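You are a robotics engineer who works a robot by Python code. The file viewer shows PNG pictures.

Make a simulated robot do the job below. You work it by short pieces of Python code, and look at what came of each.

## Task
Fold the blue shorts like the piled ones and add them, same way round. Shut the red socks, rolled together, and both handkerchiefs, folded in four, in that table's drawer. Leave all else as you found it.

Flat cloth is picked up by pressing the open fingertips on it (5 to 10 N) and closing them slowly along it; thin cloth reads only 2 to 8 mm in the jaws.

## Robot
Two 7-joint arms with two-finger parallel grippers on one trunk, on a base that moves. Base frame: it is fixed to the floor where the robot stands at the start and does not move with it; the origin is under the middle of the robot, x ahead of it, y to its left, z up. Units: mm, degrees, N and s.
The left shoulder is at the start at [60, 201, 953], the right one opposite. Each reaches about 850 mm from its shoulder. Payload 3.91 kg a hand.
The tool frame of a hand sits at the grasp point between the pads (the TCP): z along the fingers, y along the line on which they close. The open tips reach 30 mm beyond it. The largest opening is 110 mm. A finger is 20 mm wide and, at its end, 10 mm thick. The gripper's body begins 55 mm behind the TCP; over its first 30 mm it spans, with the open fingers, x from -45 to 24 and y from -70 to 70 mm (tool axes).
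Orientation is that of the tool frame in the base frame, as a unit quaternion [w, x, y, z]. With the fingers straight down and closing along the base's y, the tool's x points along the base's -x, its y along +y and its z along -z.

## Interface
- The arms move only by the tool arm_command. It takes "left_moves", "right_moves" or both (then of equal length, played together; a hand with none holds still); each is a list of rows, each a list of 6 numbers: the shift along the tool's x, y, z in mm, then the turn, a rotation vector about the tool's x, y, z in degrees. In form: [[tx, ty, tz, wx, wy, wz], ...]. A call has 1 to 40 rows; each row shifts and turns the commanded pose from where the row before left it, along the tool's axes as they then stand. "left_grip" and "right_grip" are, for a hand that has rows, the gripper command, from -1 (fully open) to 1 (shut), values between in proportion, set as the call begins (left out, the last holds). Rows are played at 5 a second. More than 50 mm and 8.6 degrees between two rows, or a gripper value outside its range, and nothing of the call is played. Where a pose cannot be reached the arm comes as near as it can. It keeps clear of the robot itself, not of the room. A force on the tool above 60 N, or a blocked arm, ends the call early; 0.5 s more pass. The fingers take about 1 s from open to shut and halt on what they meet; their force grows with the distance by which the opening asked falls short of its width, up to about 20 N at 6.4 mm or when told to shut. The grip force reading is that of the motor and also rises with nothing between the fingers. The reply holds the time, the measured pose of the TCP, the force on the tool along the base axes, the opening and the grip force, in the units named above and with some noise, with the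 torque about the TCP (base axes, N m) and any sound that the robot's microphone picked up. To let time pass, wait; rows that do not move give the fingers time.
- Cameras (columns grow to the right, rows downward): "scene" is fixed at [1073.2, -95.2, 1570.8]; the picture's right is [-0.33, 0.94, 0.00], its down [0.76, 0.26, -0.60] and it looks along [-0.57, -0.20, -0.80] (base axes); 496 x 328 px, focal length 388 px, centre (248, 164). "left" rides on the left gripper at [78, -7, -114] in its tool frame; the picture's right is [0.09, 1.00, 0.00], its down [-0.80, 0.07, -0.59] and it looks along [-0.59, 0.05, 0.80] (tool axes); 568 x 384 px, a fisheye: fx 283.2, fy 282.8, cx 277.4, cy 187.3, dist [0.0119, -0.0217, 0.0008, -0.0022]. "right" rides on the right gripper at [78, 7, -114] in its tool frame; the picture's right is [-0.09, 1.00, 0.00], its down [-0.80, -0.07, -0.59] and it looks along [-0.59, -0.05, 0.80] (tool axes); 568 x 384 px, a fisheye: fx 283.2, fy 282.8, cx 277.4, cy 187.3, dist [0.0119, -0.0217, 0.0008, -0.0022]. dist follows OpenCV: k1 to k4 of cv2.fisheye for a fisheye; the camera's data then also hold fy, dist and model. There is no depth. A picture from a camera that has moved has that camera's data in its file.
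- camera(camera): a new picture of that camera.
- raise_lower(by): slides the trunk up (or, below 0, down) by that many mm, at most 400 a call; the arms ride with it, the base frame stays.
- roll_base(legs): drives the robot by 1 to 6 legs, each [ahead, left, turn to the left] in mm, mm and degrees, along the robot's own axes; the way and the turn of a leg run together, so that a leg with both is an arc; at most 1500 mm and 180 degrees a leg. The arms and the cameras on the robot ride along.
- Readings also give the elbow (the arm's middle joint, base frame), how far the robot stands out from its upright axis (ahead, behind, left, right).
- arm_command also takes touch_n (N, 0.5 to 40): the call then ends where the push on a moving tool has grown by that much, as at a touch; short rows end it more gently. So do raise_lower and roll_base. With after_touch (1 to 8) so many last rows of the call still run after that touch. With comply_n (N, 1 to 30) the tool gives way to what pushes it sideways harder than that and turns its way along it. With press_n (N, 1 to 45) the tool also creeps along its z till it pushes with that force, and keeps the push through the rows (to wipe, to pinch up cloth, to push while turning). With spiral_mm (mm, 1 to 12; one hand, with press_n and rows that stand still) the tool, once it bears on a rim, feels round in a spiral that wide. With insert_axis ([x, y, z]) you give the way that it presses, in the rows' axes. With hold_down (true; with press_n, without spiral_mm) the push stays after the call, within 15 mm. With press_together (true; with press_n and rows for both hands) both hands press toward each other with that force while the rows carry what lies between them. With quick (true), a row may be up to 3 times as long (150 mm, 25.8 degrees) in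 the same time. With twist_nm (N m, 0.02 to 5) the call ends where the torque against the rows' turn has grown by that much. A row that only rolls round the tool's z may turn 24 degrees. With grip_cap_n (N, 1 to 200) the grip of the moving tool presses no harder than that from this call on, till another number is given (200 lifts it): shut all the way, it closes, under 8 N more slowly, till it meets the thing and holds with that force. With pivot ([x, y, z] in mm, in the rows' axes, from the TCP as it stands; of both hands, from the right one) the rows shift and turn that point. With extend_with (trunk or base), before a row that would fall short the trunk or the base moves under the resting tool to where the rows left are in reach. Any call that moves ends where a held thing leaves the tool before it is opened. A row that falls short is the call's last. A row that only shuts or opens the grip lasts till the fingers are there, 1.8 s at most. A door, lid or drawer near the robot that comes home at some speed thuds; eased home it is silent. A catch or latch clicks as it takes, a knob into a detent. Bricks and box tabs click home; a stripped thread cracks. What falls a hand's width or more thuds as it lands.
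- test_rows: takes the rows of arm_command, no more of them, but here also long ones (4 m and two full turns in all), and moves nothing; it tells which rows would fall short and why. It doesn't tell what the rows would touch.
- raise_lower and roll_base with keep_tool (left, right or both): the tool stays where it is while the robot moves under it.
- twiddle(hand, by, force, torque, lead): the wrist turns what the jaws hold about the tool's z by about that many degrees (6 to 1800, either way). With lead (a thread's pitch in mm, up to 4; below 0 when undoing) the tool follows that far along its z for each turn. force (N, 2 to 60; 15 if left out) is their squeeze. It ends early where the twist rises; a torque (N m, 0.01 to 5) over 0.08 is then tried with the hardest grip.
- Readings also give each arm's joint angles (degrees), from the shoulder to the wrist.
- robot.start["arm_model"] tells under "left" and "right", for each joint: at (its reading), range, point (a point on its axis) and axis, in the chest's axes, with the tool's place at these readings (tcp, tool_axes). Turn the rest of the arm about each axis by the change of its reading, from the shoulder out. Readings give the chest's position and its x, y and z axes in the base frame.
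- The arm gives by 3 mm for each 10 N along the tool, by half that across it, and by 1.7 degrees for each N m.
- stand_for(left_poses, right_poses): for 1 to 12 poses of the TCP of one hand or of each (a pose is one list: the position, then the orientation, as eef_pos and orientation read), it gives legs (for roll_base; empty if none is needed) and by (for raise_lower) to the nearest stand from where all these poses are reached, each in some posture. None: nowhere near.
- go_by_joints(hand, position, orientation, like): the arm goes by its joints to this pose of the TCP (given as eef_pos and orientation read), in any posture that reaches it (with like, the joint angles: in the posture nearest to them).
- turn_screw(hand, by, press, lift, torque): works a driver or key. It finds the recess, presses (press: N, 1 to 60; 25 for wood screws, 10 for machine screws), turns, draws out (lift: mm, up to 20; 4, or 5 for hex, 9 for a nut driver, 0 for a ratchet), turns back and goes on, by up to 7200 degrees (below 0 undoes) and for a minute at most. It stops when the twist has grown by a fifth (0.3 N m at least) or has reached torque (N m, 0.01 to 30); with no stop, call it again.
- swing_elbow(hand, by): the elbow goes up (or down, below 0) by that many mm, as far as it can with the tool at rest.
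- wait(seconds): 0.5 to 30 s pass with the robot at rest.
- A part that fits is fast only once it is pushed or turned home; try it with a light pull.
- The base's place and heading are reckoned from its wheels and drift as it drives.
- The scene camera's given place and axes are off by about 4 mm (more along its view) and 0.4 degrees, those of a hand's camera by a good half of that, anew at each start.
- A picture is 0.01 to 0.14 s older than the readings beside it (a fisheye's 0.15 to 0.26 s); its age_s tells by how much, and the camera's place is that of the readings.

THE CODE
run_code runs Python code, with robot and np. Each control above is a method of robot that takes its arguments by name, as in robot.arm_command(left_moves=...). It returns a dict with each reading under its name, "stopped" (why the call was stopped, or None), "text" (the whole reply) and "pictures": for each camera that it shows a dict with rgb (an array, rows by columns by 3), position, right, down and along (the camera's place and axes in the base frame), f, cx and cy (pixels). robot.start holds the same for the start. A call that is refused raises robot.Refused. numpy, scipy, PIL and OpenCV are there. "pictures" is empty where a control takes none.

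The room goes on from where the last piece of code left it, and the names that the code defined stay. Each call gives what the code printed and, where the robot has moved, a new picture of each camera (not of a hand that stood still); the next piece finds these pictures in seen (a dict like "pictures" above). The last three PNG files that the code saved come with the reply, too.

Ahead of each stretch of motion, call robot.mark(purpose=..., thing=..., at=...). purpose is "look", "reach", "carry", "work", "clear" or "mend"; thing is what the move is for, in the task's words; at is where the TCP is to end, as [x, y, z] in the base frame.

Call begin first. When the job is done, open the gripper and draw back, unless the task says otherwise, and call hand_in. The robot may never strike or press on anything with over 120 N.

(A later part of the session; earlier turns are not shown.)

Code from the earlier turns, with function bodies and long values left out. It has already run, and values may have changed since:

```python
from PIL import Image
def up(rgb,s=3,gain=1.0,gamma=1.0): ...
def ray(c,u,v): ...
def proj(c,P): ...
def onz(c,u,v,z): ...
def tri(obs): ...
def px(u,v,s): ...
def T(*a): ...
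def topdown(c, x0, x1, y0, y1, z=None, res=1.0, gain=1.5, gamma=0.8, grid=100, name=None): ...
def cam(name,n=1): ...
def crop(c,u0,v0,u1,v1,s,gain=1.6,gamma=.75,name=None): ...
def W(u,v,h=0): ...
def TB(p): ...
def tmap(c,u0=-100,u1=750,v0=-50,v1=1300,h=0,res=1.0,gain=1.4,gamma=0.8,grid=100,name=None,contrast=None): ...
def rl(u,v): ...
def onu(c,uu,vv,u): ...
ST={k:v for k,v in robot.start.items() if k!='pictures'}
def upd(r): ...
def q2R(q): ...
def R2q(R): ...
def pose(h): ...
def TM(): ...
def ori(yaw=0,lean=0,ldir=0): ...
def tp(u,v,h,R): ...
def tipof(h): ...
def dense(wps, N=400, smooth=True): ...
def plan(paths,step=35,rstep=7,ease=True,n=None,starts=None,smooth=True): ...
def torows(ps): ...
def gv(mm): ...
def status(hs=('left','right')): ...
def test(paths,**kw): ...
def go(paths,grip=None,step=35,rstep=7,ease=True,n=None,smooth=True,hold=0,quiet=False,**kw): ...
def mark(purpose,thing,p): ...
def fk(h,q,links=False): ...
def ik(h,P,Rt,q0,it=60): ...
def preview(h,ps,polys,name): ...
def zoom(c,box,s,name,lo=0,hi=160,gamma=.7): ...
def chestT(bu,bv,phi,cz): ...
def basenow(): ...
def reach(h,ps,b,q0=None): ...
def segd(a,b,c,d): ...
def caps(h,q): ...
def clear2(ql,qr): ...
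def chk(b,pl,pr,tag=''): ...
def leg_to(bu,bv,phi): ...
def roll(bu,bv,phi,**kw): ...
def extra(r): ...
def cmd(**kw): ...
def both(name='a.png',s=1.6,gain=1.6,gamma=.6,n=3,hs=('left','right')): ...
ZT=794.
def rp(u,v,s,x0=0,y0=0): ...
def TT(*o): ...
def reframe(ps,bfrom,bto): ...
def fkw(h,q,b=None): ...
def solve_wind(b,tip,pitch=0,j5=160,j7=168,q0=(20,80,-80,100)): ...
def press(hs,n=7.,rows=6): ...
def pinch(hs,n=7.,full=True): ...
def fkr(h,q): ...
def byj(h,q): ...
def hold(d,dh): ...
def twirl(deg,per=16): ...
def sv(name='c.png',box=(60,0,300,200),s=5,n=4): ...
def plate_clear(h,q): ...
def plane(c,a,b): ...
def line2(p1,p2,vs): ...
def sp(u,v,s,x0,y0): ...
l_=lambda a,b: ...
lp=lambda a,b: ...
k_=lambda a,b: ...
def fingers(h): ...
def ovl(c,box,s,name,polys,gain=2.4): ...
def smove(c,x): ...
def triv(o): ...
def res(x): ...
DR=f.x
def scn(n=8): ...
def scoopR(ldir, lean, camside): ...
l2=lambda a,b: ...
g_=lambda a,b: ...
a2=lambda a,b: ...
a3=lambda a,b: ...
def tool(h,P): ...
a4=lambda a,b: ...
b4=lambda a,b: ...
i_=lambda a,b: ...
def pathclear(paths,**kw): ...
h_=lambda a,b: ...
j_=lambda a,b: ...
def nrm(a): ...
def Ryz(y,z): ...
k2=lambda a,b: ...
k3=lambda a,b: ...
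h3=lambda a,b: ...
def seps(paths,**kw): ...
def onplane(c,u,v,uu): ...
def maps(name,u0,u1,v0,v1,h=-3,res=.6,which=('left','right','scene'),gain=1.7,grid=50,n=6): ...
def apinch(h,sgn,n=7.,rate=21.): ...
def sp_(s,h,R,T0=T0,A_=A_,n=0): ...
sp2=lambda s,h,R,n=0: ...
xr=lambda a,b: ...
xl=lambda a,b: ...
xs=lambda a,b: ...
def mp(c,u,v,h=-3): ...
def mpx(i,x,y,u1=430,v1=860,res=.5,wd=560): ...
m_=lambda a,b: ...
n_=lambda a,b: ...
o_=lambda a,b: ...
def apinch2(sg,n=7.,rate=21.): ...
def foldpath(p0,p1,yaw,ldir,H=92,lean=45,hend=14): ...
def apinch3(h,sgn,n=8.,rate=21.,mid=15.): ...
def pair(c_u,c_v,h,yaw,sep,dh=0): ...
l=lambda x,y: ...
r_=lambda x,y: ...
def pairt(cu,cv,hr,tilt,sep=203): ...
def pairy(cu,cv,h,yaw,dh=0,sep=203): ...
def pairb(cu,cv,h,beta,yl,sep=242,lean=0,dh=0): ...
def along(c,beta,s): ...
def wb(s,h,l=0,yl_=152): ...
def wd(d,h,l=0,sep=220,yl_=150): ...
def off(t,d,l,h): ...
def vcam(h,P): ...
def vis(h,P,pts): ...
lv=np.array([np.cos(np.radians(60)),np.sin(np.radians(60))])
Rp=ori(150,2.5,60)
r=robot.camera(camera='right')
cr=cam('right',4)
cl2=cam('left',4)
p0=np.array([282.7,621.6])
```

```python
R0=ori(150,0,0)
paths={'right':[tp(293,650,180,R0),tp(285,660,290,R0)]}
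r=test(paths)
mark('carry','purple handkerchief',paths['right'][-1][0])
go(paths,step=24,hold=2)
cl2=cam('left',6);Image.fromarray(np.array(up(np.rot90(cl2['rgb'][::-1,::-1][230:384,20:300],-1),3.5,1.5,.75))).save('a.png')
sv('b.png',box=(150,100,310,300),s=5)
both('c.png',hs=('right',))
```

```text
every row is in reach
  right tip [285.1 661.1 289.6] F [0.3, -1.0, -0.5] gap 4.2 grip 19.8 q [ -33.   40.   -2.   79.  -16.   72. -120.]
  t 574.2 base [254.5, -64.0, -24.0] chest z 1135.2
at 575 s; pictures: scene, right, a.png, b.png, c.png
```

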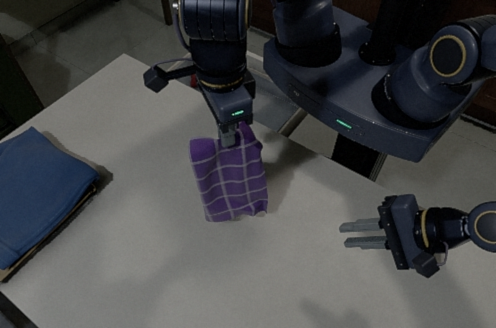

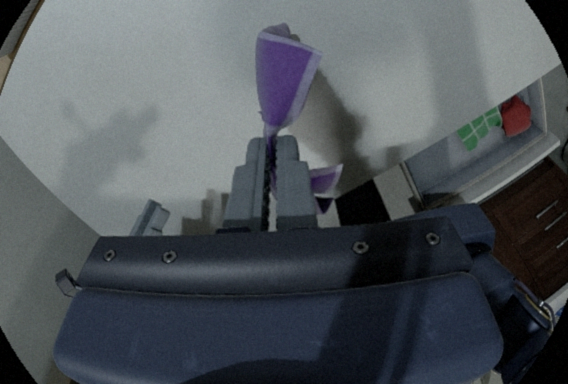

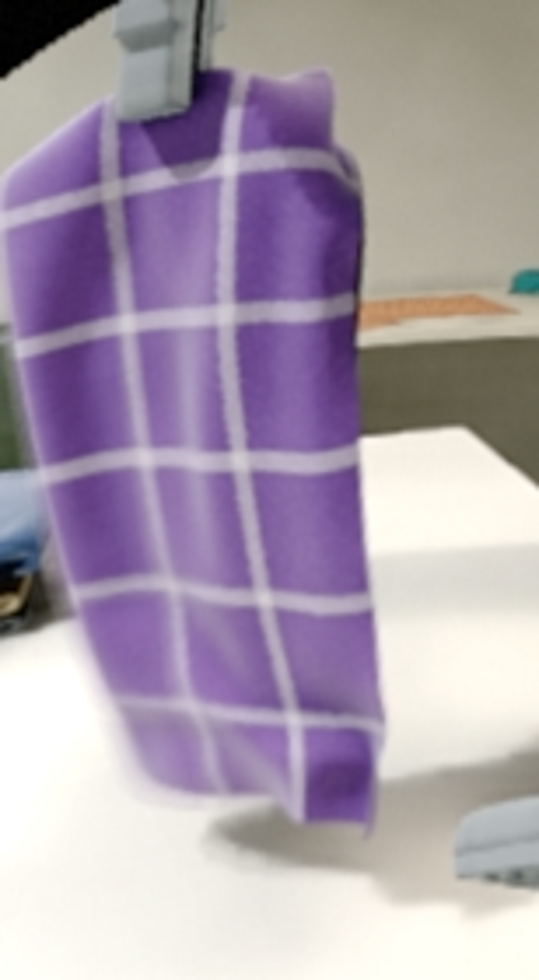

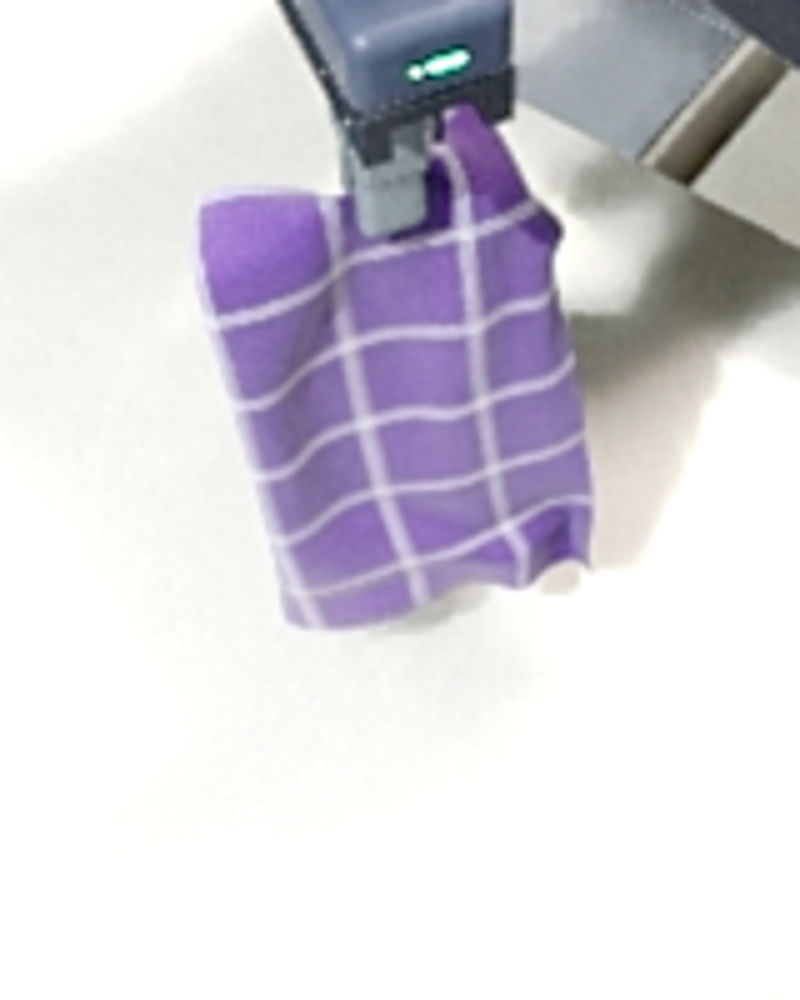

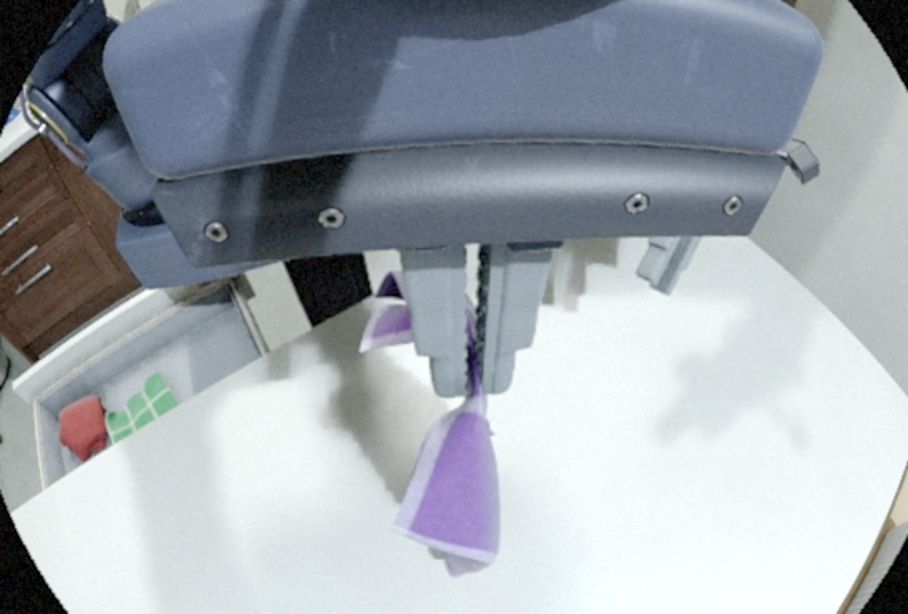

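```python
print(ST['stands out'],ST['trunk travel left (down, up)'])
c0=robot.start['pictures']['scene'];cn=scn(6)
im1=tmap(c0,-1500,100,-300,1300,h=-ZT,res=2.2,gain=2.4,grid=200)
im2=tmap(cn,-1500,100,-300,1300,h=-ZT,res=2.2,gain=2.4,grid=200)
Image.fromarray(np.hstack([im1,im2])).save('a.png')
print(leg_to(-660,470,0)); print('DR',DR)
```

```text
[580.0, 290.0, 550.0, 300.0] [-579.0, 11.0]
[-450.8431520078946, -278.73724647296416, 7.850000000000001]
DR [ 3.67895324 18.53761536  1.705186    3.62167624]
at 575 s; pictures: a.png
```

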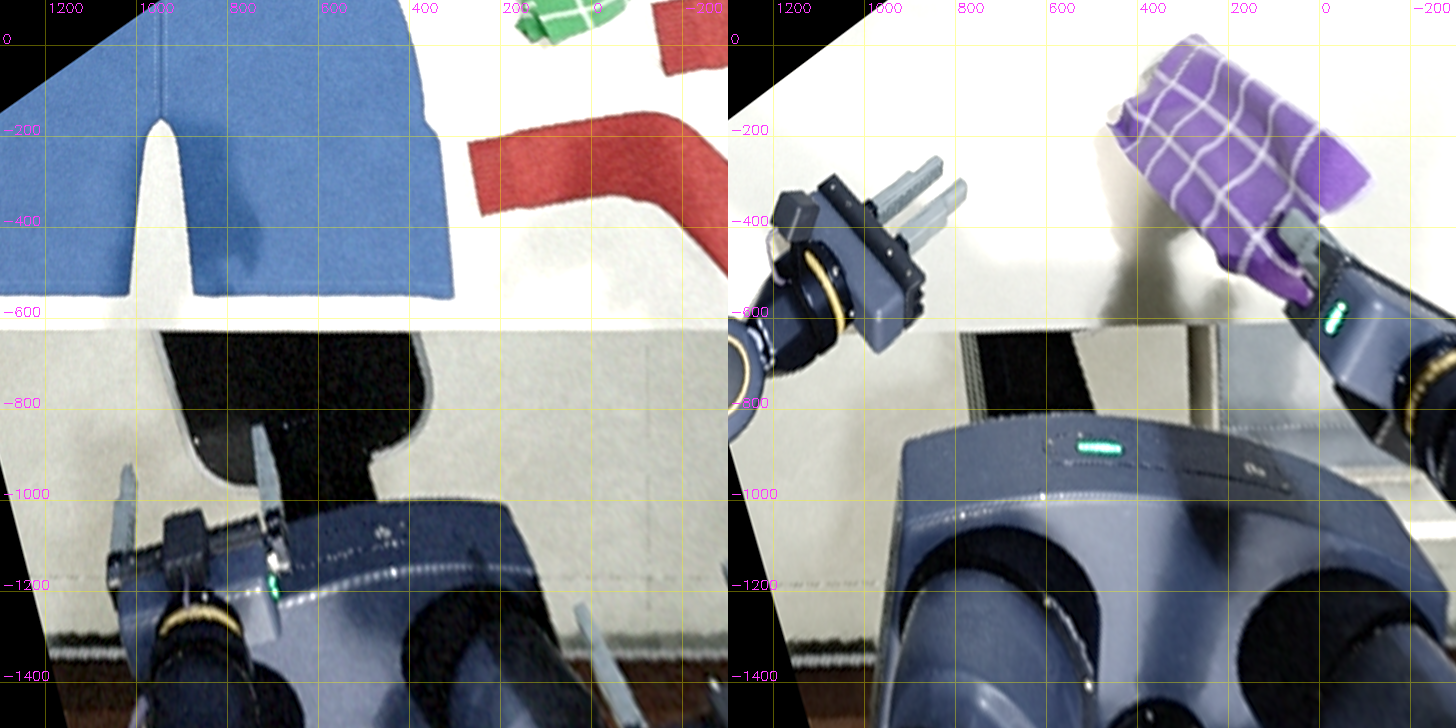

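```python
mark('carry','purple handkerchief',W(-180,480,320))
r=roll(-660,470,0)
status()
both('a.png');sv('b.png',box=(130,0,370,170),s=5)
```

```text
leg [-450.8 -278.7    7.9]
base [-6.6510e+02  4.7010e+02  6.0000e-01  1.1352e+03]
  left tip [-256.1  694.7  150.2] F [-0.6, -0.3, -0.8] gap 18.2 grip 0.1 q [ 68.  38.  40. 119.  24.  31. 117.]
  right tip [-185.4  478.3  290.4] F [-0.2, -0.9, -0.4] gap 4.2 grip 20.2 q [ -33.   41.   -2.   79.  -17.   72. -120.]
  t 578.3 base [-269.1, -169.4, -15.5] chest z 1135.2
at 580 s; pictures: scene, right, left, a.png, b.png
```

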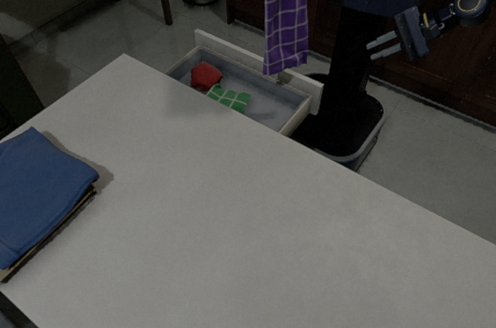

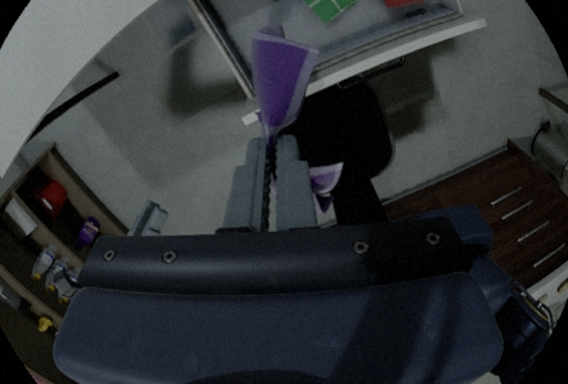

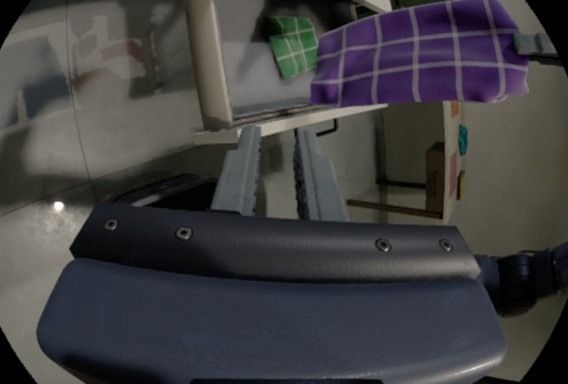

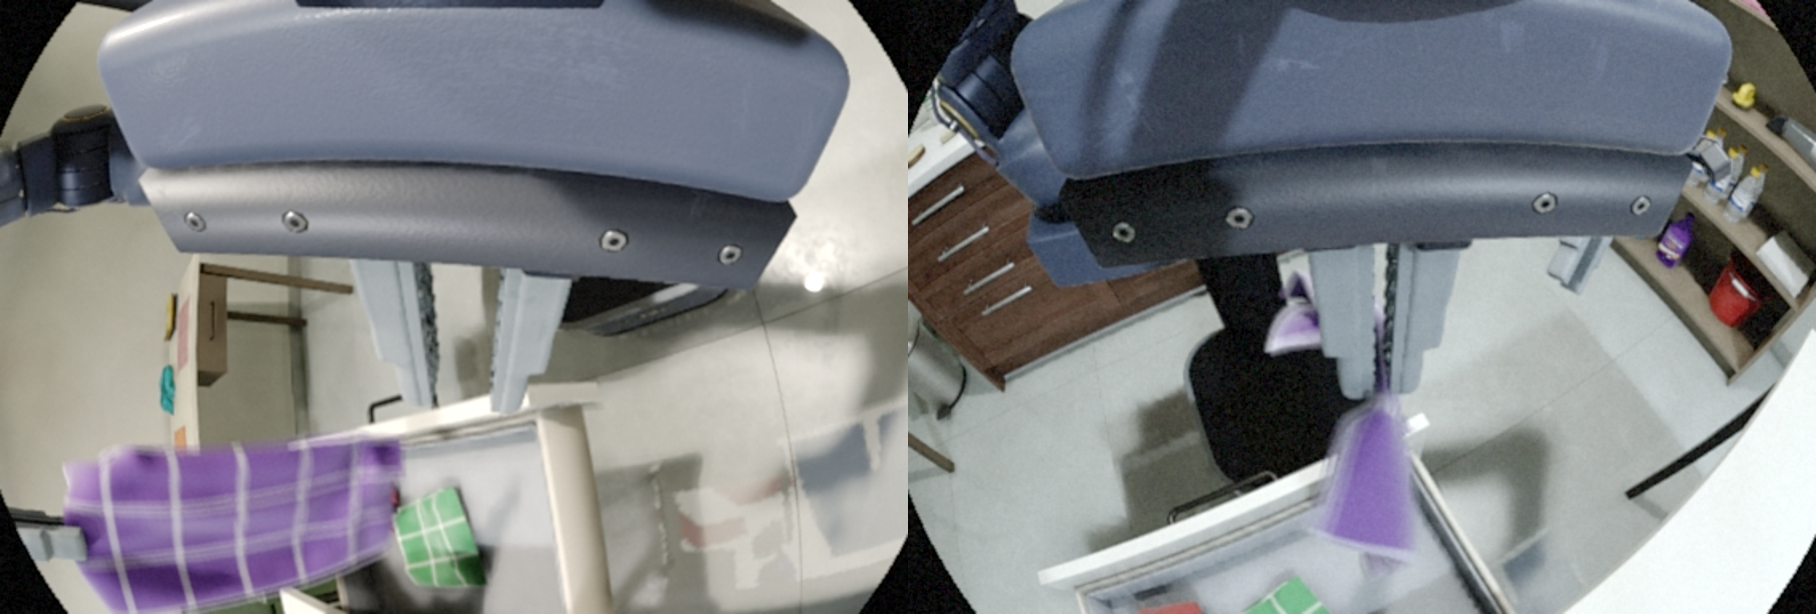

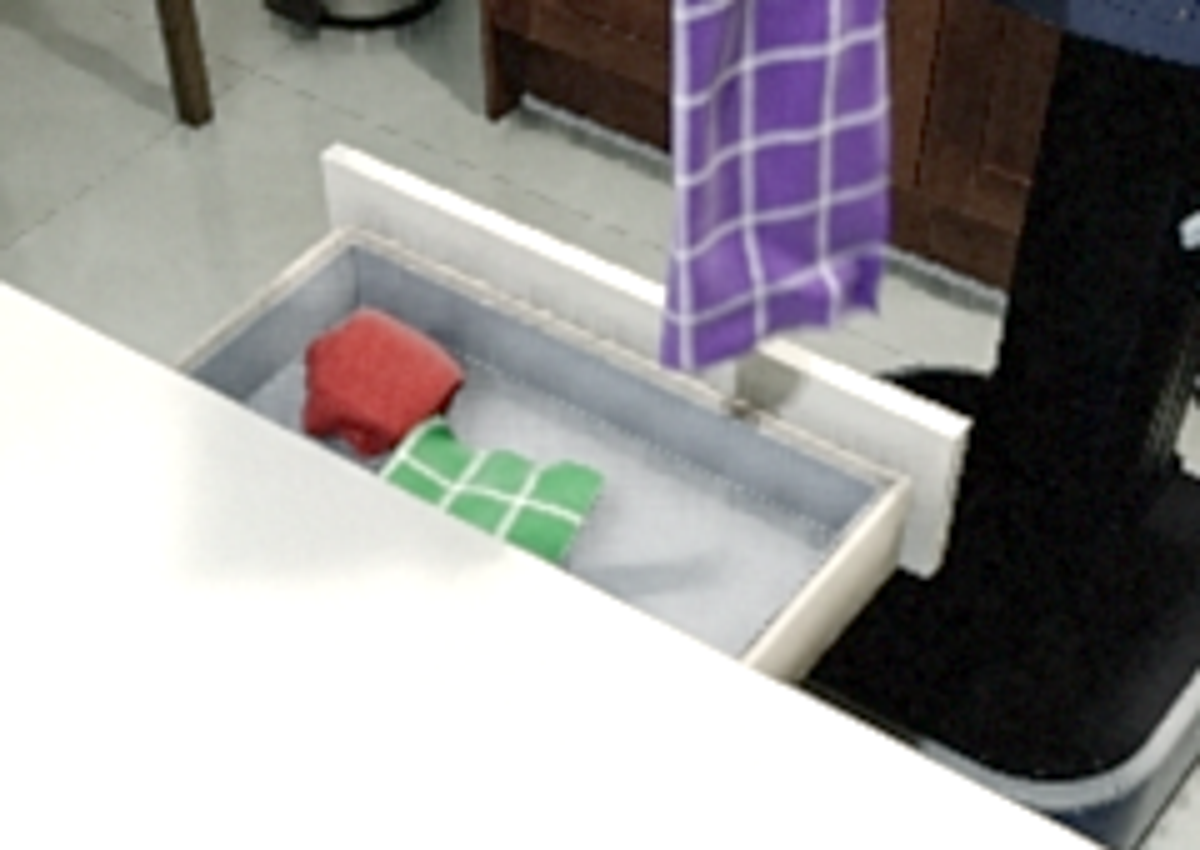

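```python
cs={'left':cam('left',2),'right':cam('right',2),'scene':scn(3)}
for nm,h in (('a.png',-78),('b.png',-132)):
    Image.fromarray(np.hstack([tmap(c,-340,60,80,620,h=h,res=.85,grid=50,gain=2.0) for c in cs.values()])).save(nm)
```

```text
at 580 s; pictures: a.png, b.png
```

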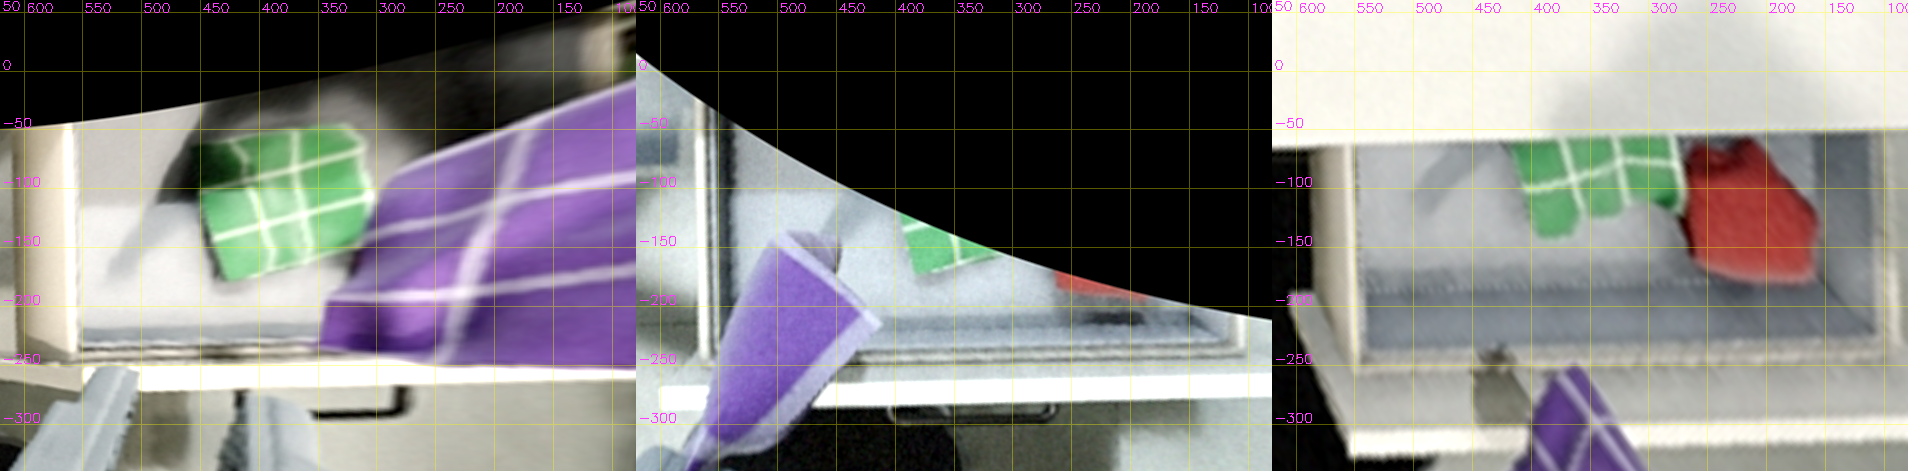

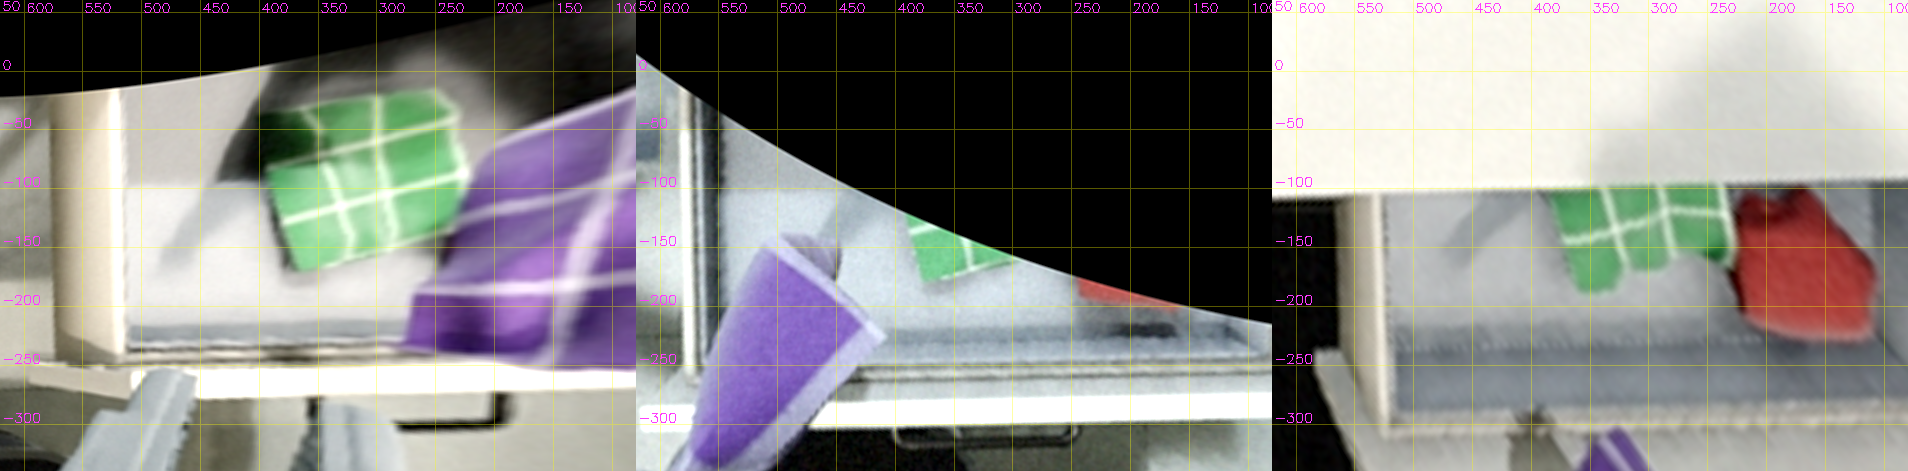

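```python
U=-120
paths={'right':[tp(-160,462,262,ori(110)),tp(-135,435,205,ori(45)),tp(U,404,135,ori(0))]}
rest=[tp(U,430,104,ori(0)),tp(U,490,50,ori(0)),tp(U,532,-8,ori(0)),tp(U,505,-26,ori(0,8,90)),tp(U,450,-68,ori(0,27,90)),tp(U,430,-116,ori(0,35,90)),tp(U,395,-108,ori(0,35,90))]
r=test({'right':paths['right']+rest},step=60,rstep=20)
if 'every row' in r['text']:
    mark('carry','purple handkerchief',paths['right'][-1][0])
    go(paths,step=20,rstep=7.5,hold=2)
    both('a.png',n=1);sv('b.png',box=(130,0,370,170),s=5,n=2)
```

```text
every row is in reach
  right tip [-119.4  404.9  134.7] F [0.3, -1.0, -0.4] gap 3.9 grip 20.4 q [-37.  60. -37.  80.  15.  53.   6.]
  t 585.8 base [-266.6, -171.0, -15.7] chest z 1135.1
at 586 s; pictures: scene, right, a.png, b.png
```

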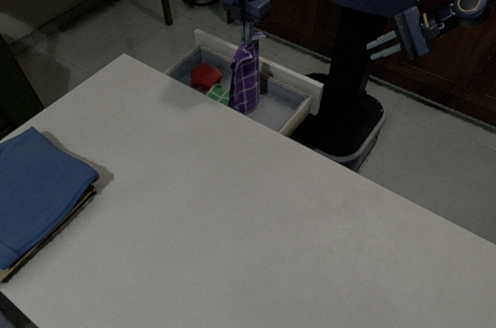

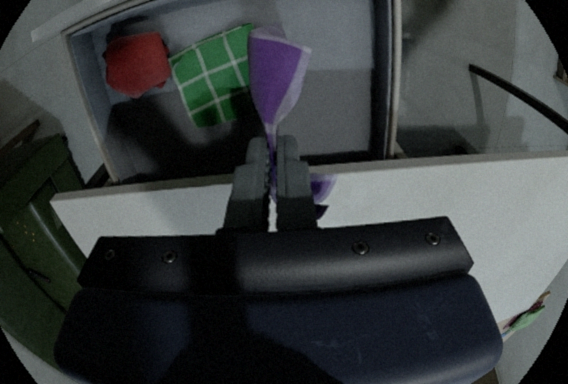

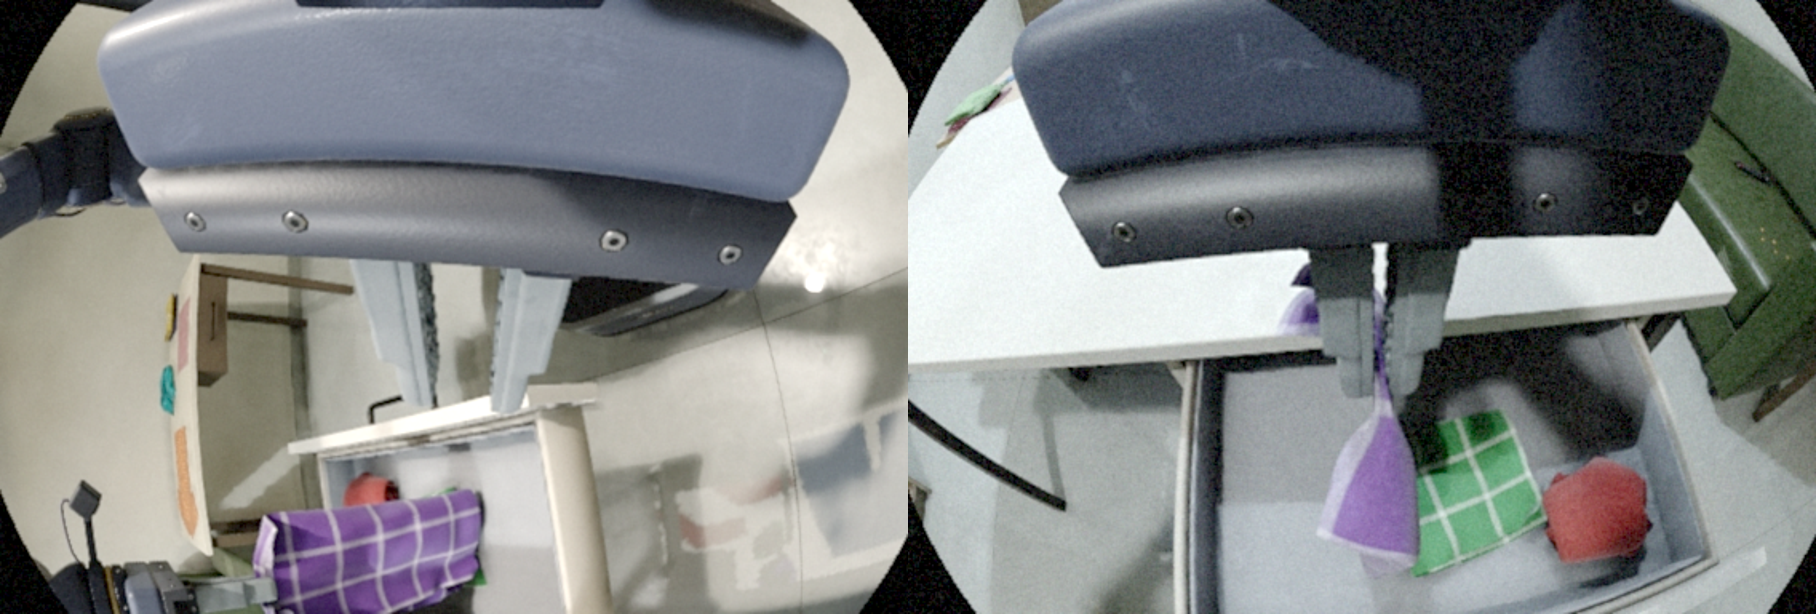

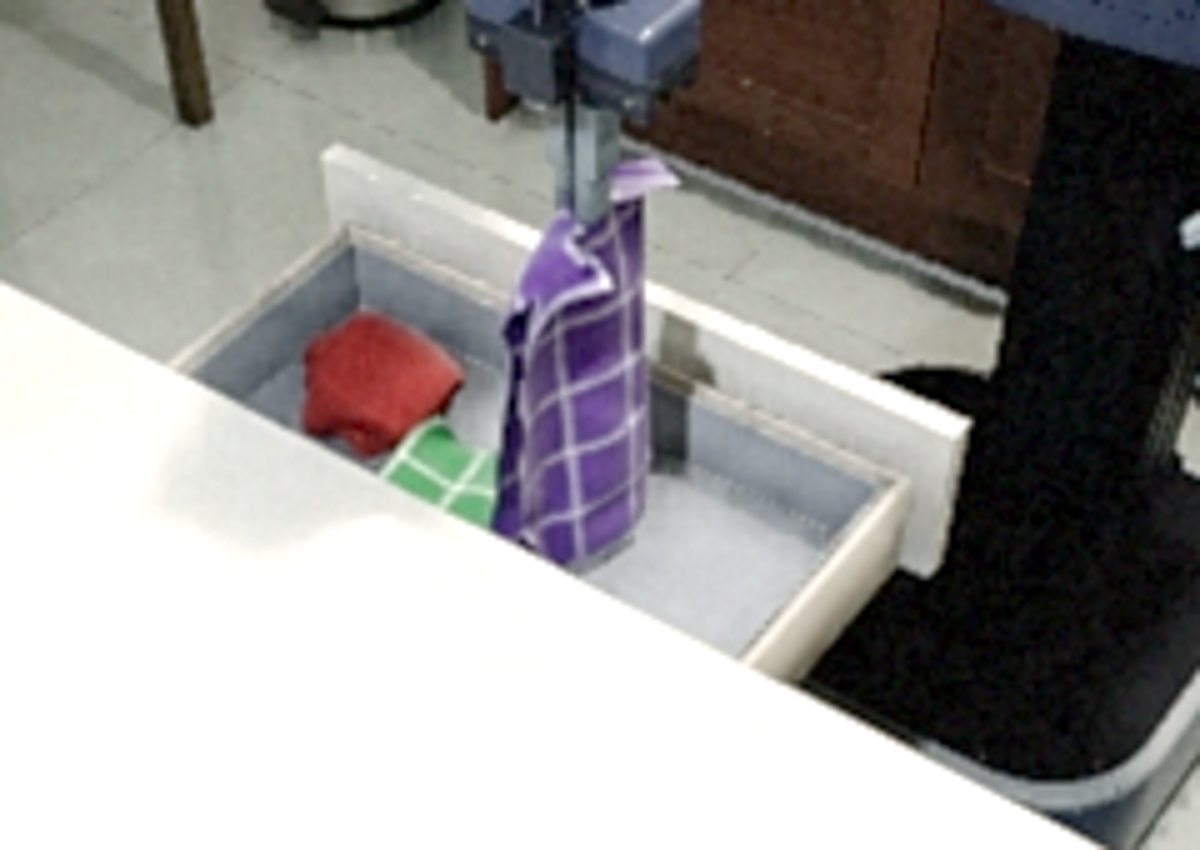

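```python
cl=cam('left',6);cr=cam('right',6);cn=scn(6)
Image.fromarray(np.array(up(cl['rgb'][::-1,::-1][280:384,150:350],7,1.8,.7))).save('a.png')
Image.fromarray(np.hstack([tmap(c,-250,20,330,570,h=-128,res=.42,grid=25,gain=2.2) for c in (cl,cr,cn)])).save('b.png')
```

```text
at 586 s; pictures: a.png, b.png
```

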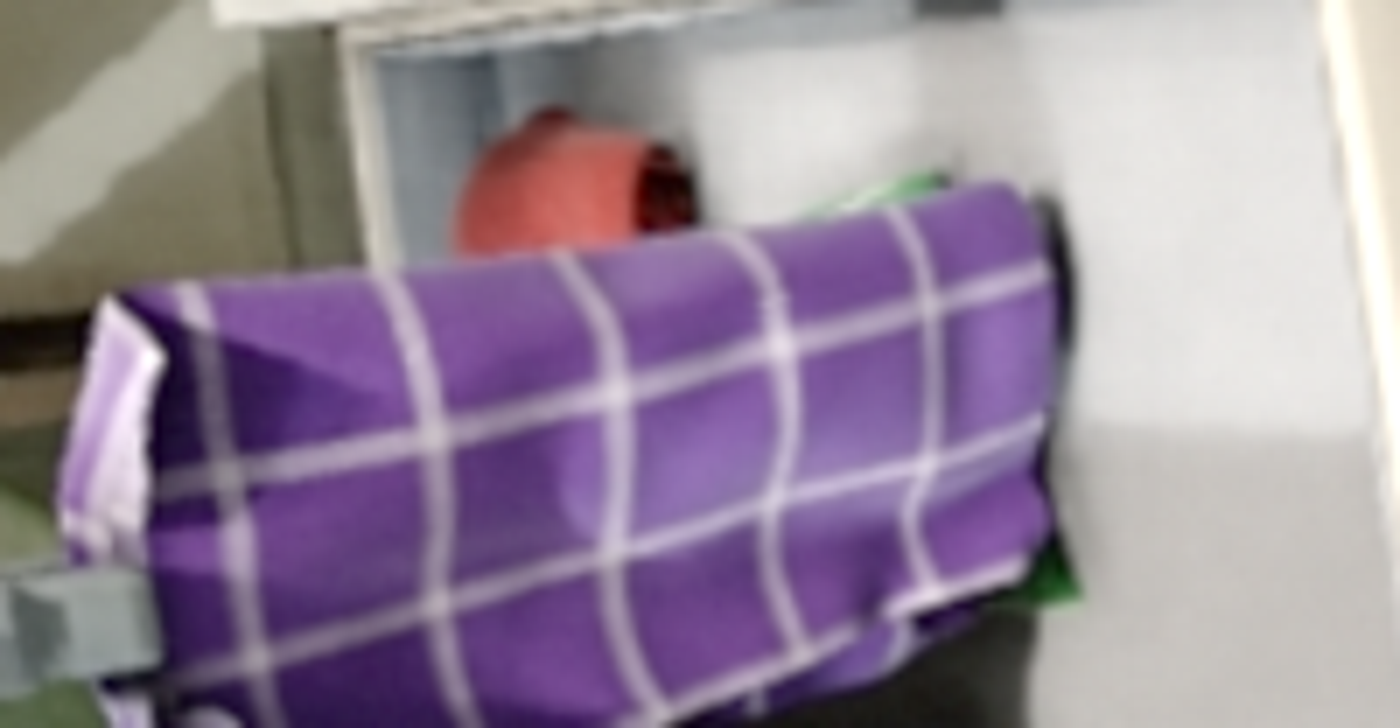

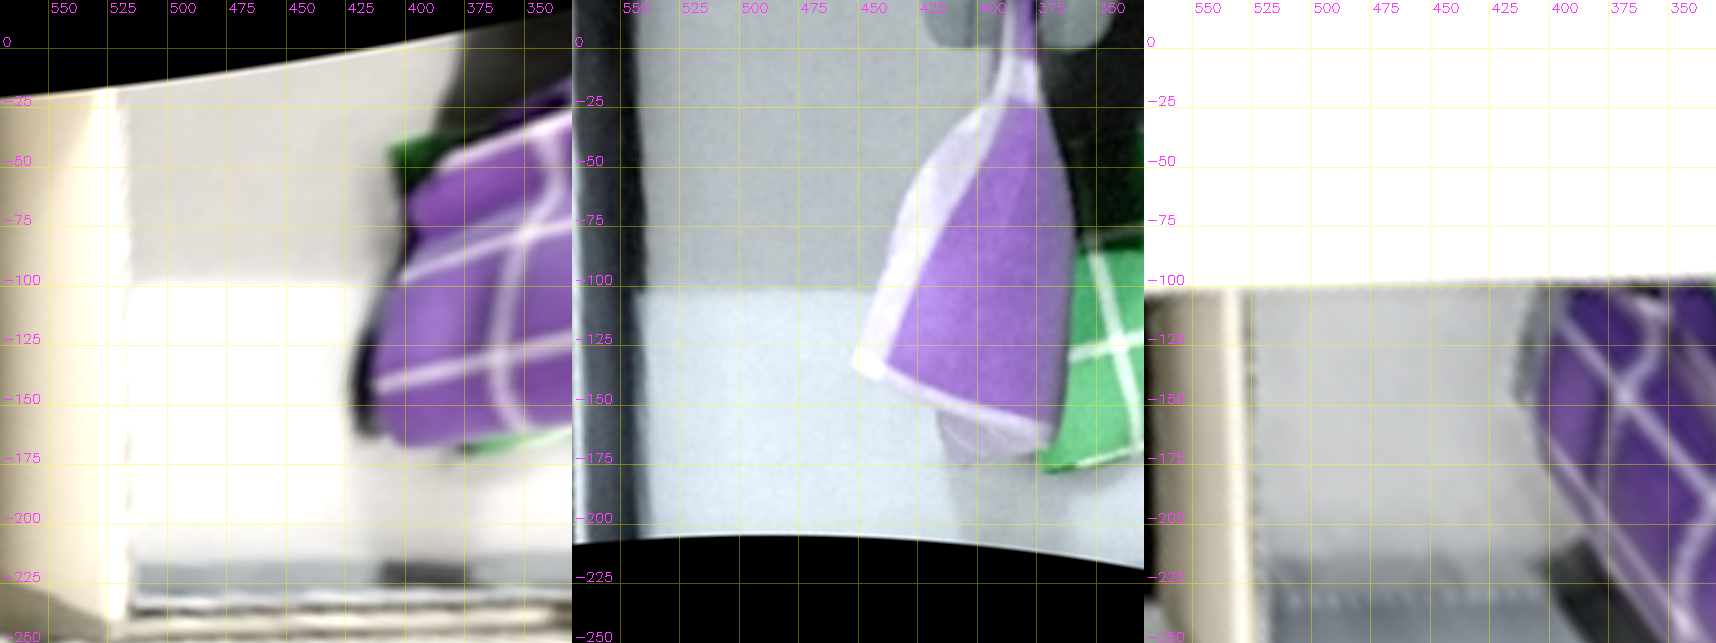

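```python
U=-126;R0=ori(0)
paths={'right':[tp(U+2,399,127,R0),tp(U,420,120,R0),tp(U,446,106,R0),tp(U,476,77,R0),tp(U,505,45,R0),tp(U,528,10,R0)]}
mark('work','purple handkerchief',paths['right'][-1][0])
go(paths,step=12)
cl=cam('left',4);cr=cam('right',4);cn=scn(4)
Image.fromarray(np.hstack([tmap(c,-250,20,330,570,h=-130,res=.42,grid=25,gain=2.2) for c in (cl,cr,cn)])).save('a.png')
both('b.png',n=2);sv('c.png',box=(150,20,350,160),s=6,n=3)
```

```text
right tip [-125.8  528.1    9.7] F [0.4, -0.9, -0.5] gap 3.9 grip 19.4 q [-40.  82. -32.  66.  21.  47.  16.]
  t 590.3 base [-266.6, -171.0, -15.7] chest z 1134.4
at 590 s; pictures: scene, right, a.png, b.png, c.png
```

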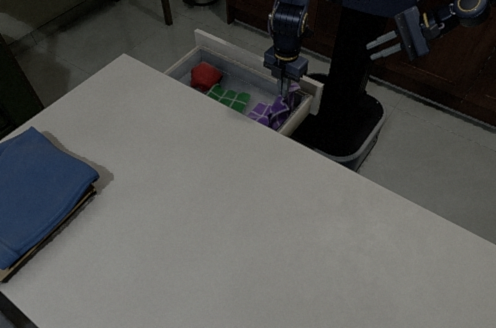

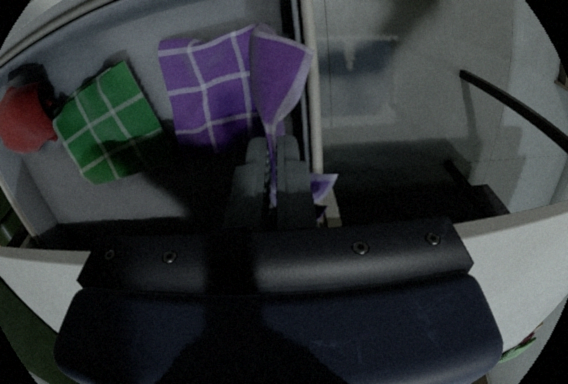

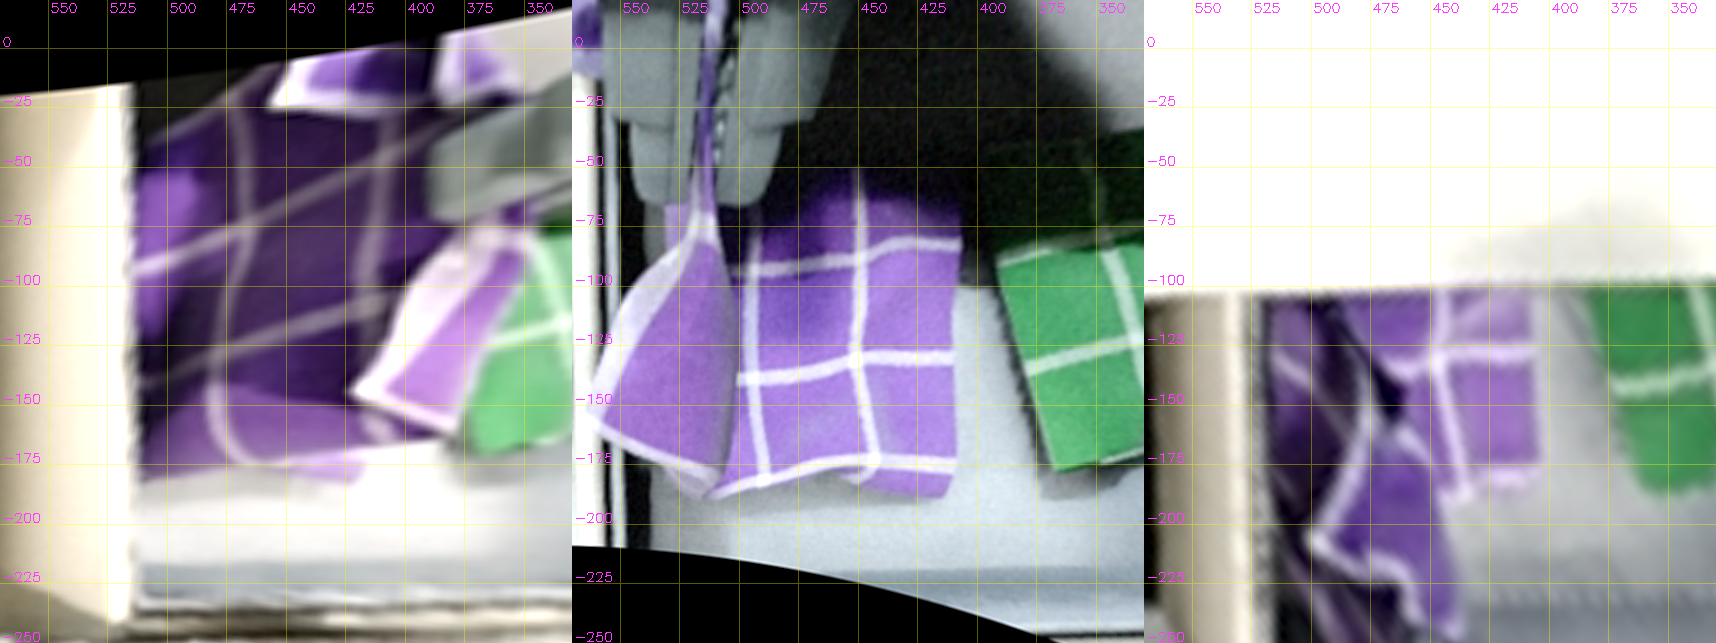

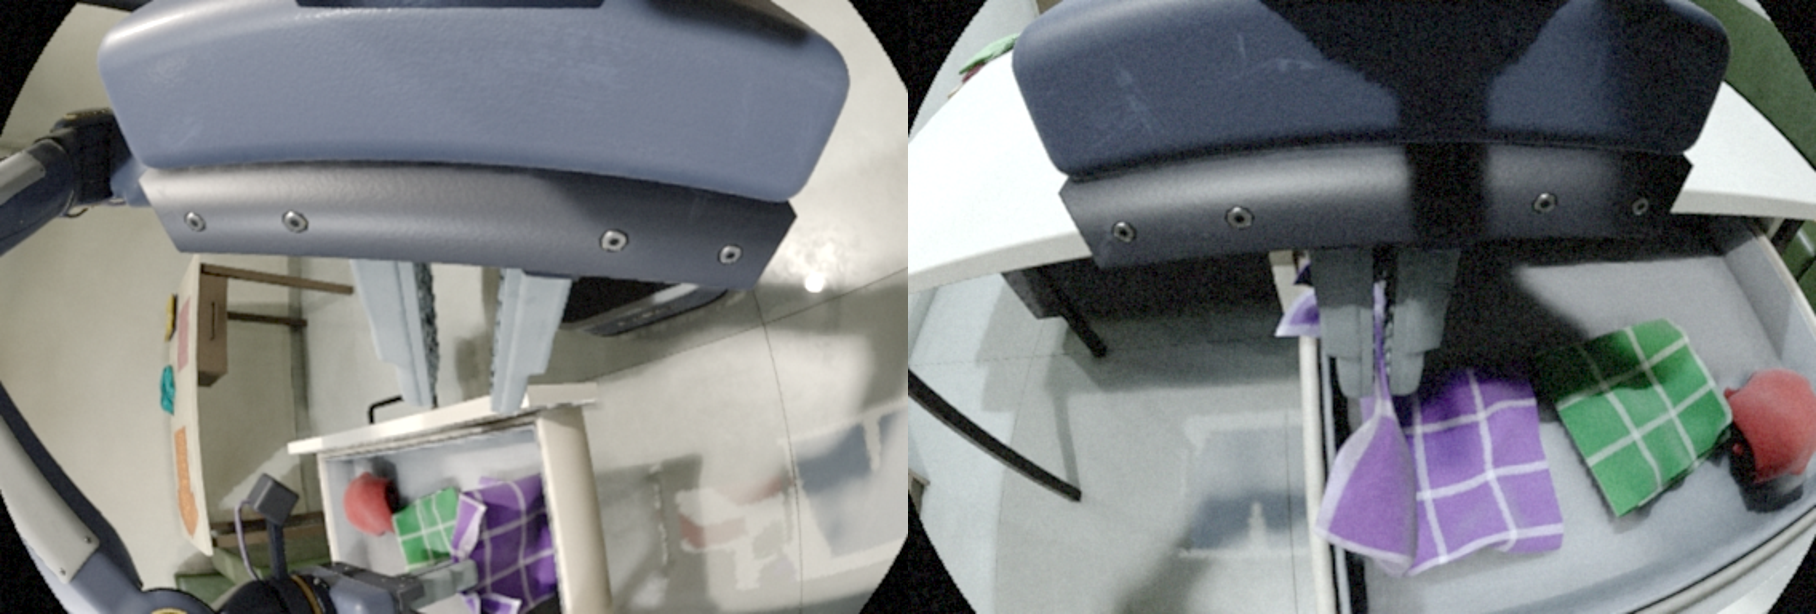

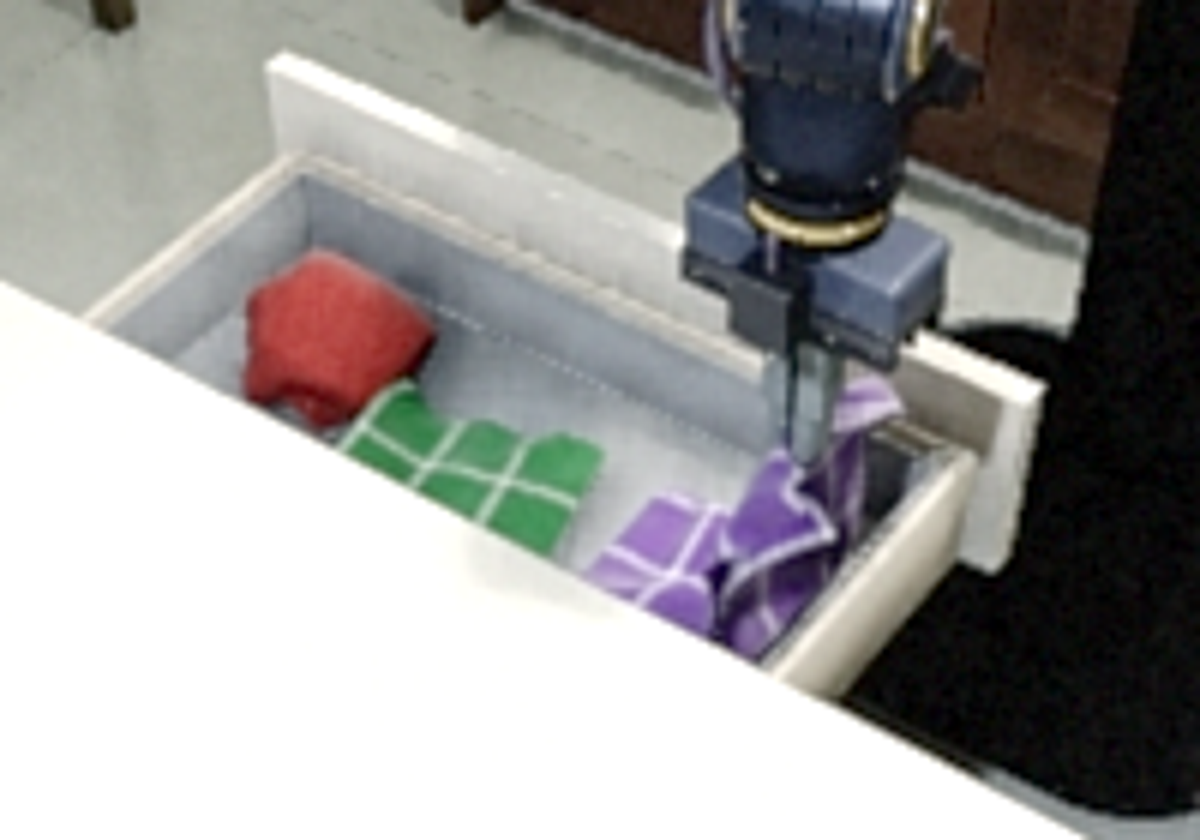

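```python
cr=cam('right',14)
a=np.array(up(cr['rgb'][::-1,::-1][200:370,250:440],5,2.2,.45));Image.fromarray(a).save('a.png')
Image.fromarray(tmap(cr,-220,20,370,570,h=-130,res=.27,grid=25,gain=2.2,gamma=.45)).save('b.png')
cn=scn(10);crop(cn,230,70,320,140,12,gain=2.4,gamma=.7,name='c.png')
```

```text
at 590 s; pictures: a.png, b.png, c.png
```

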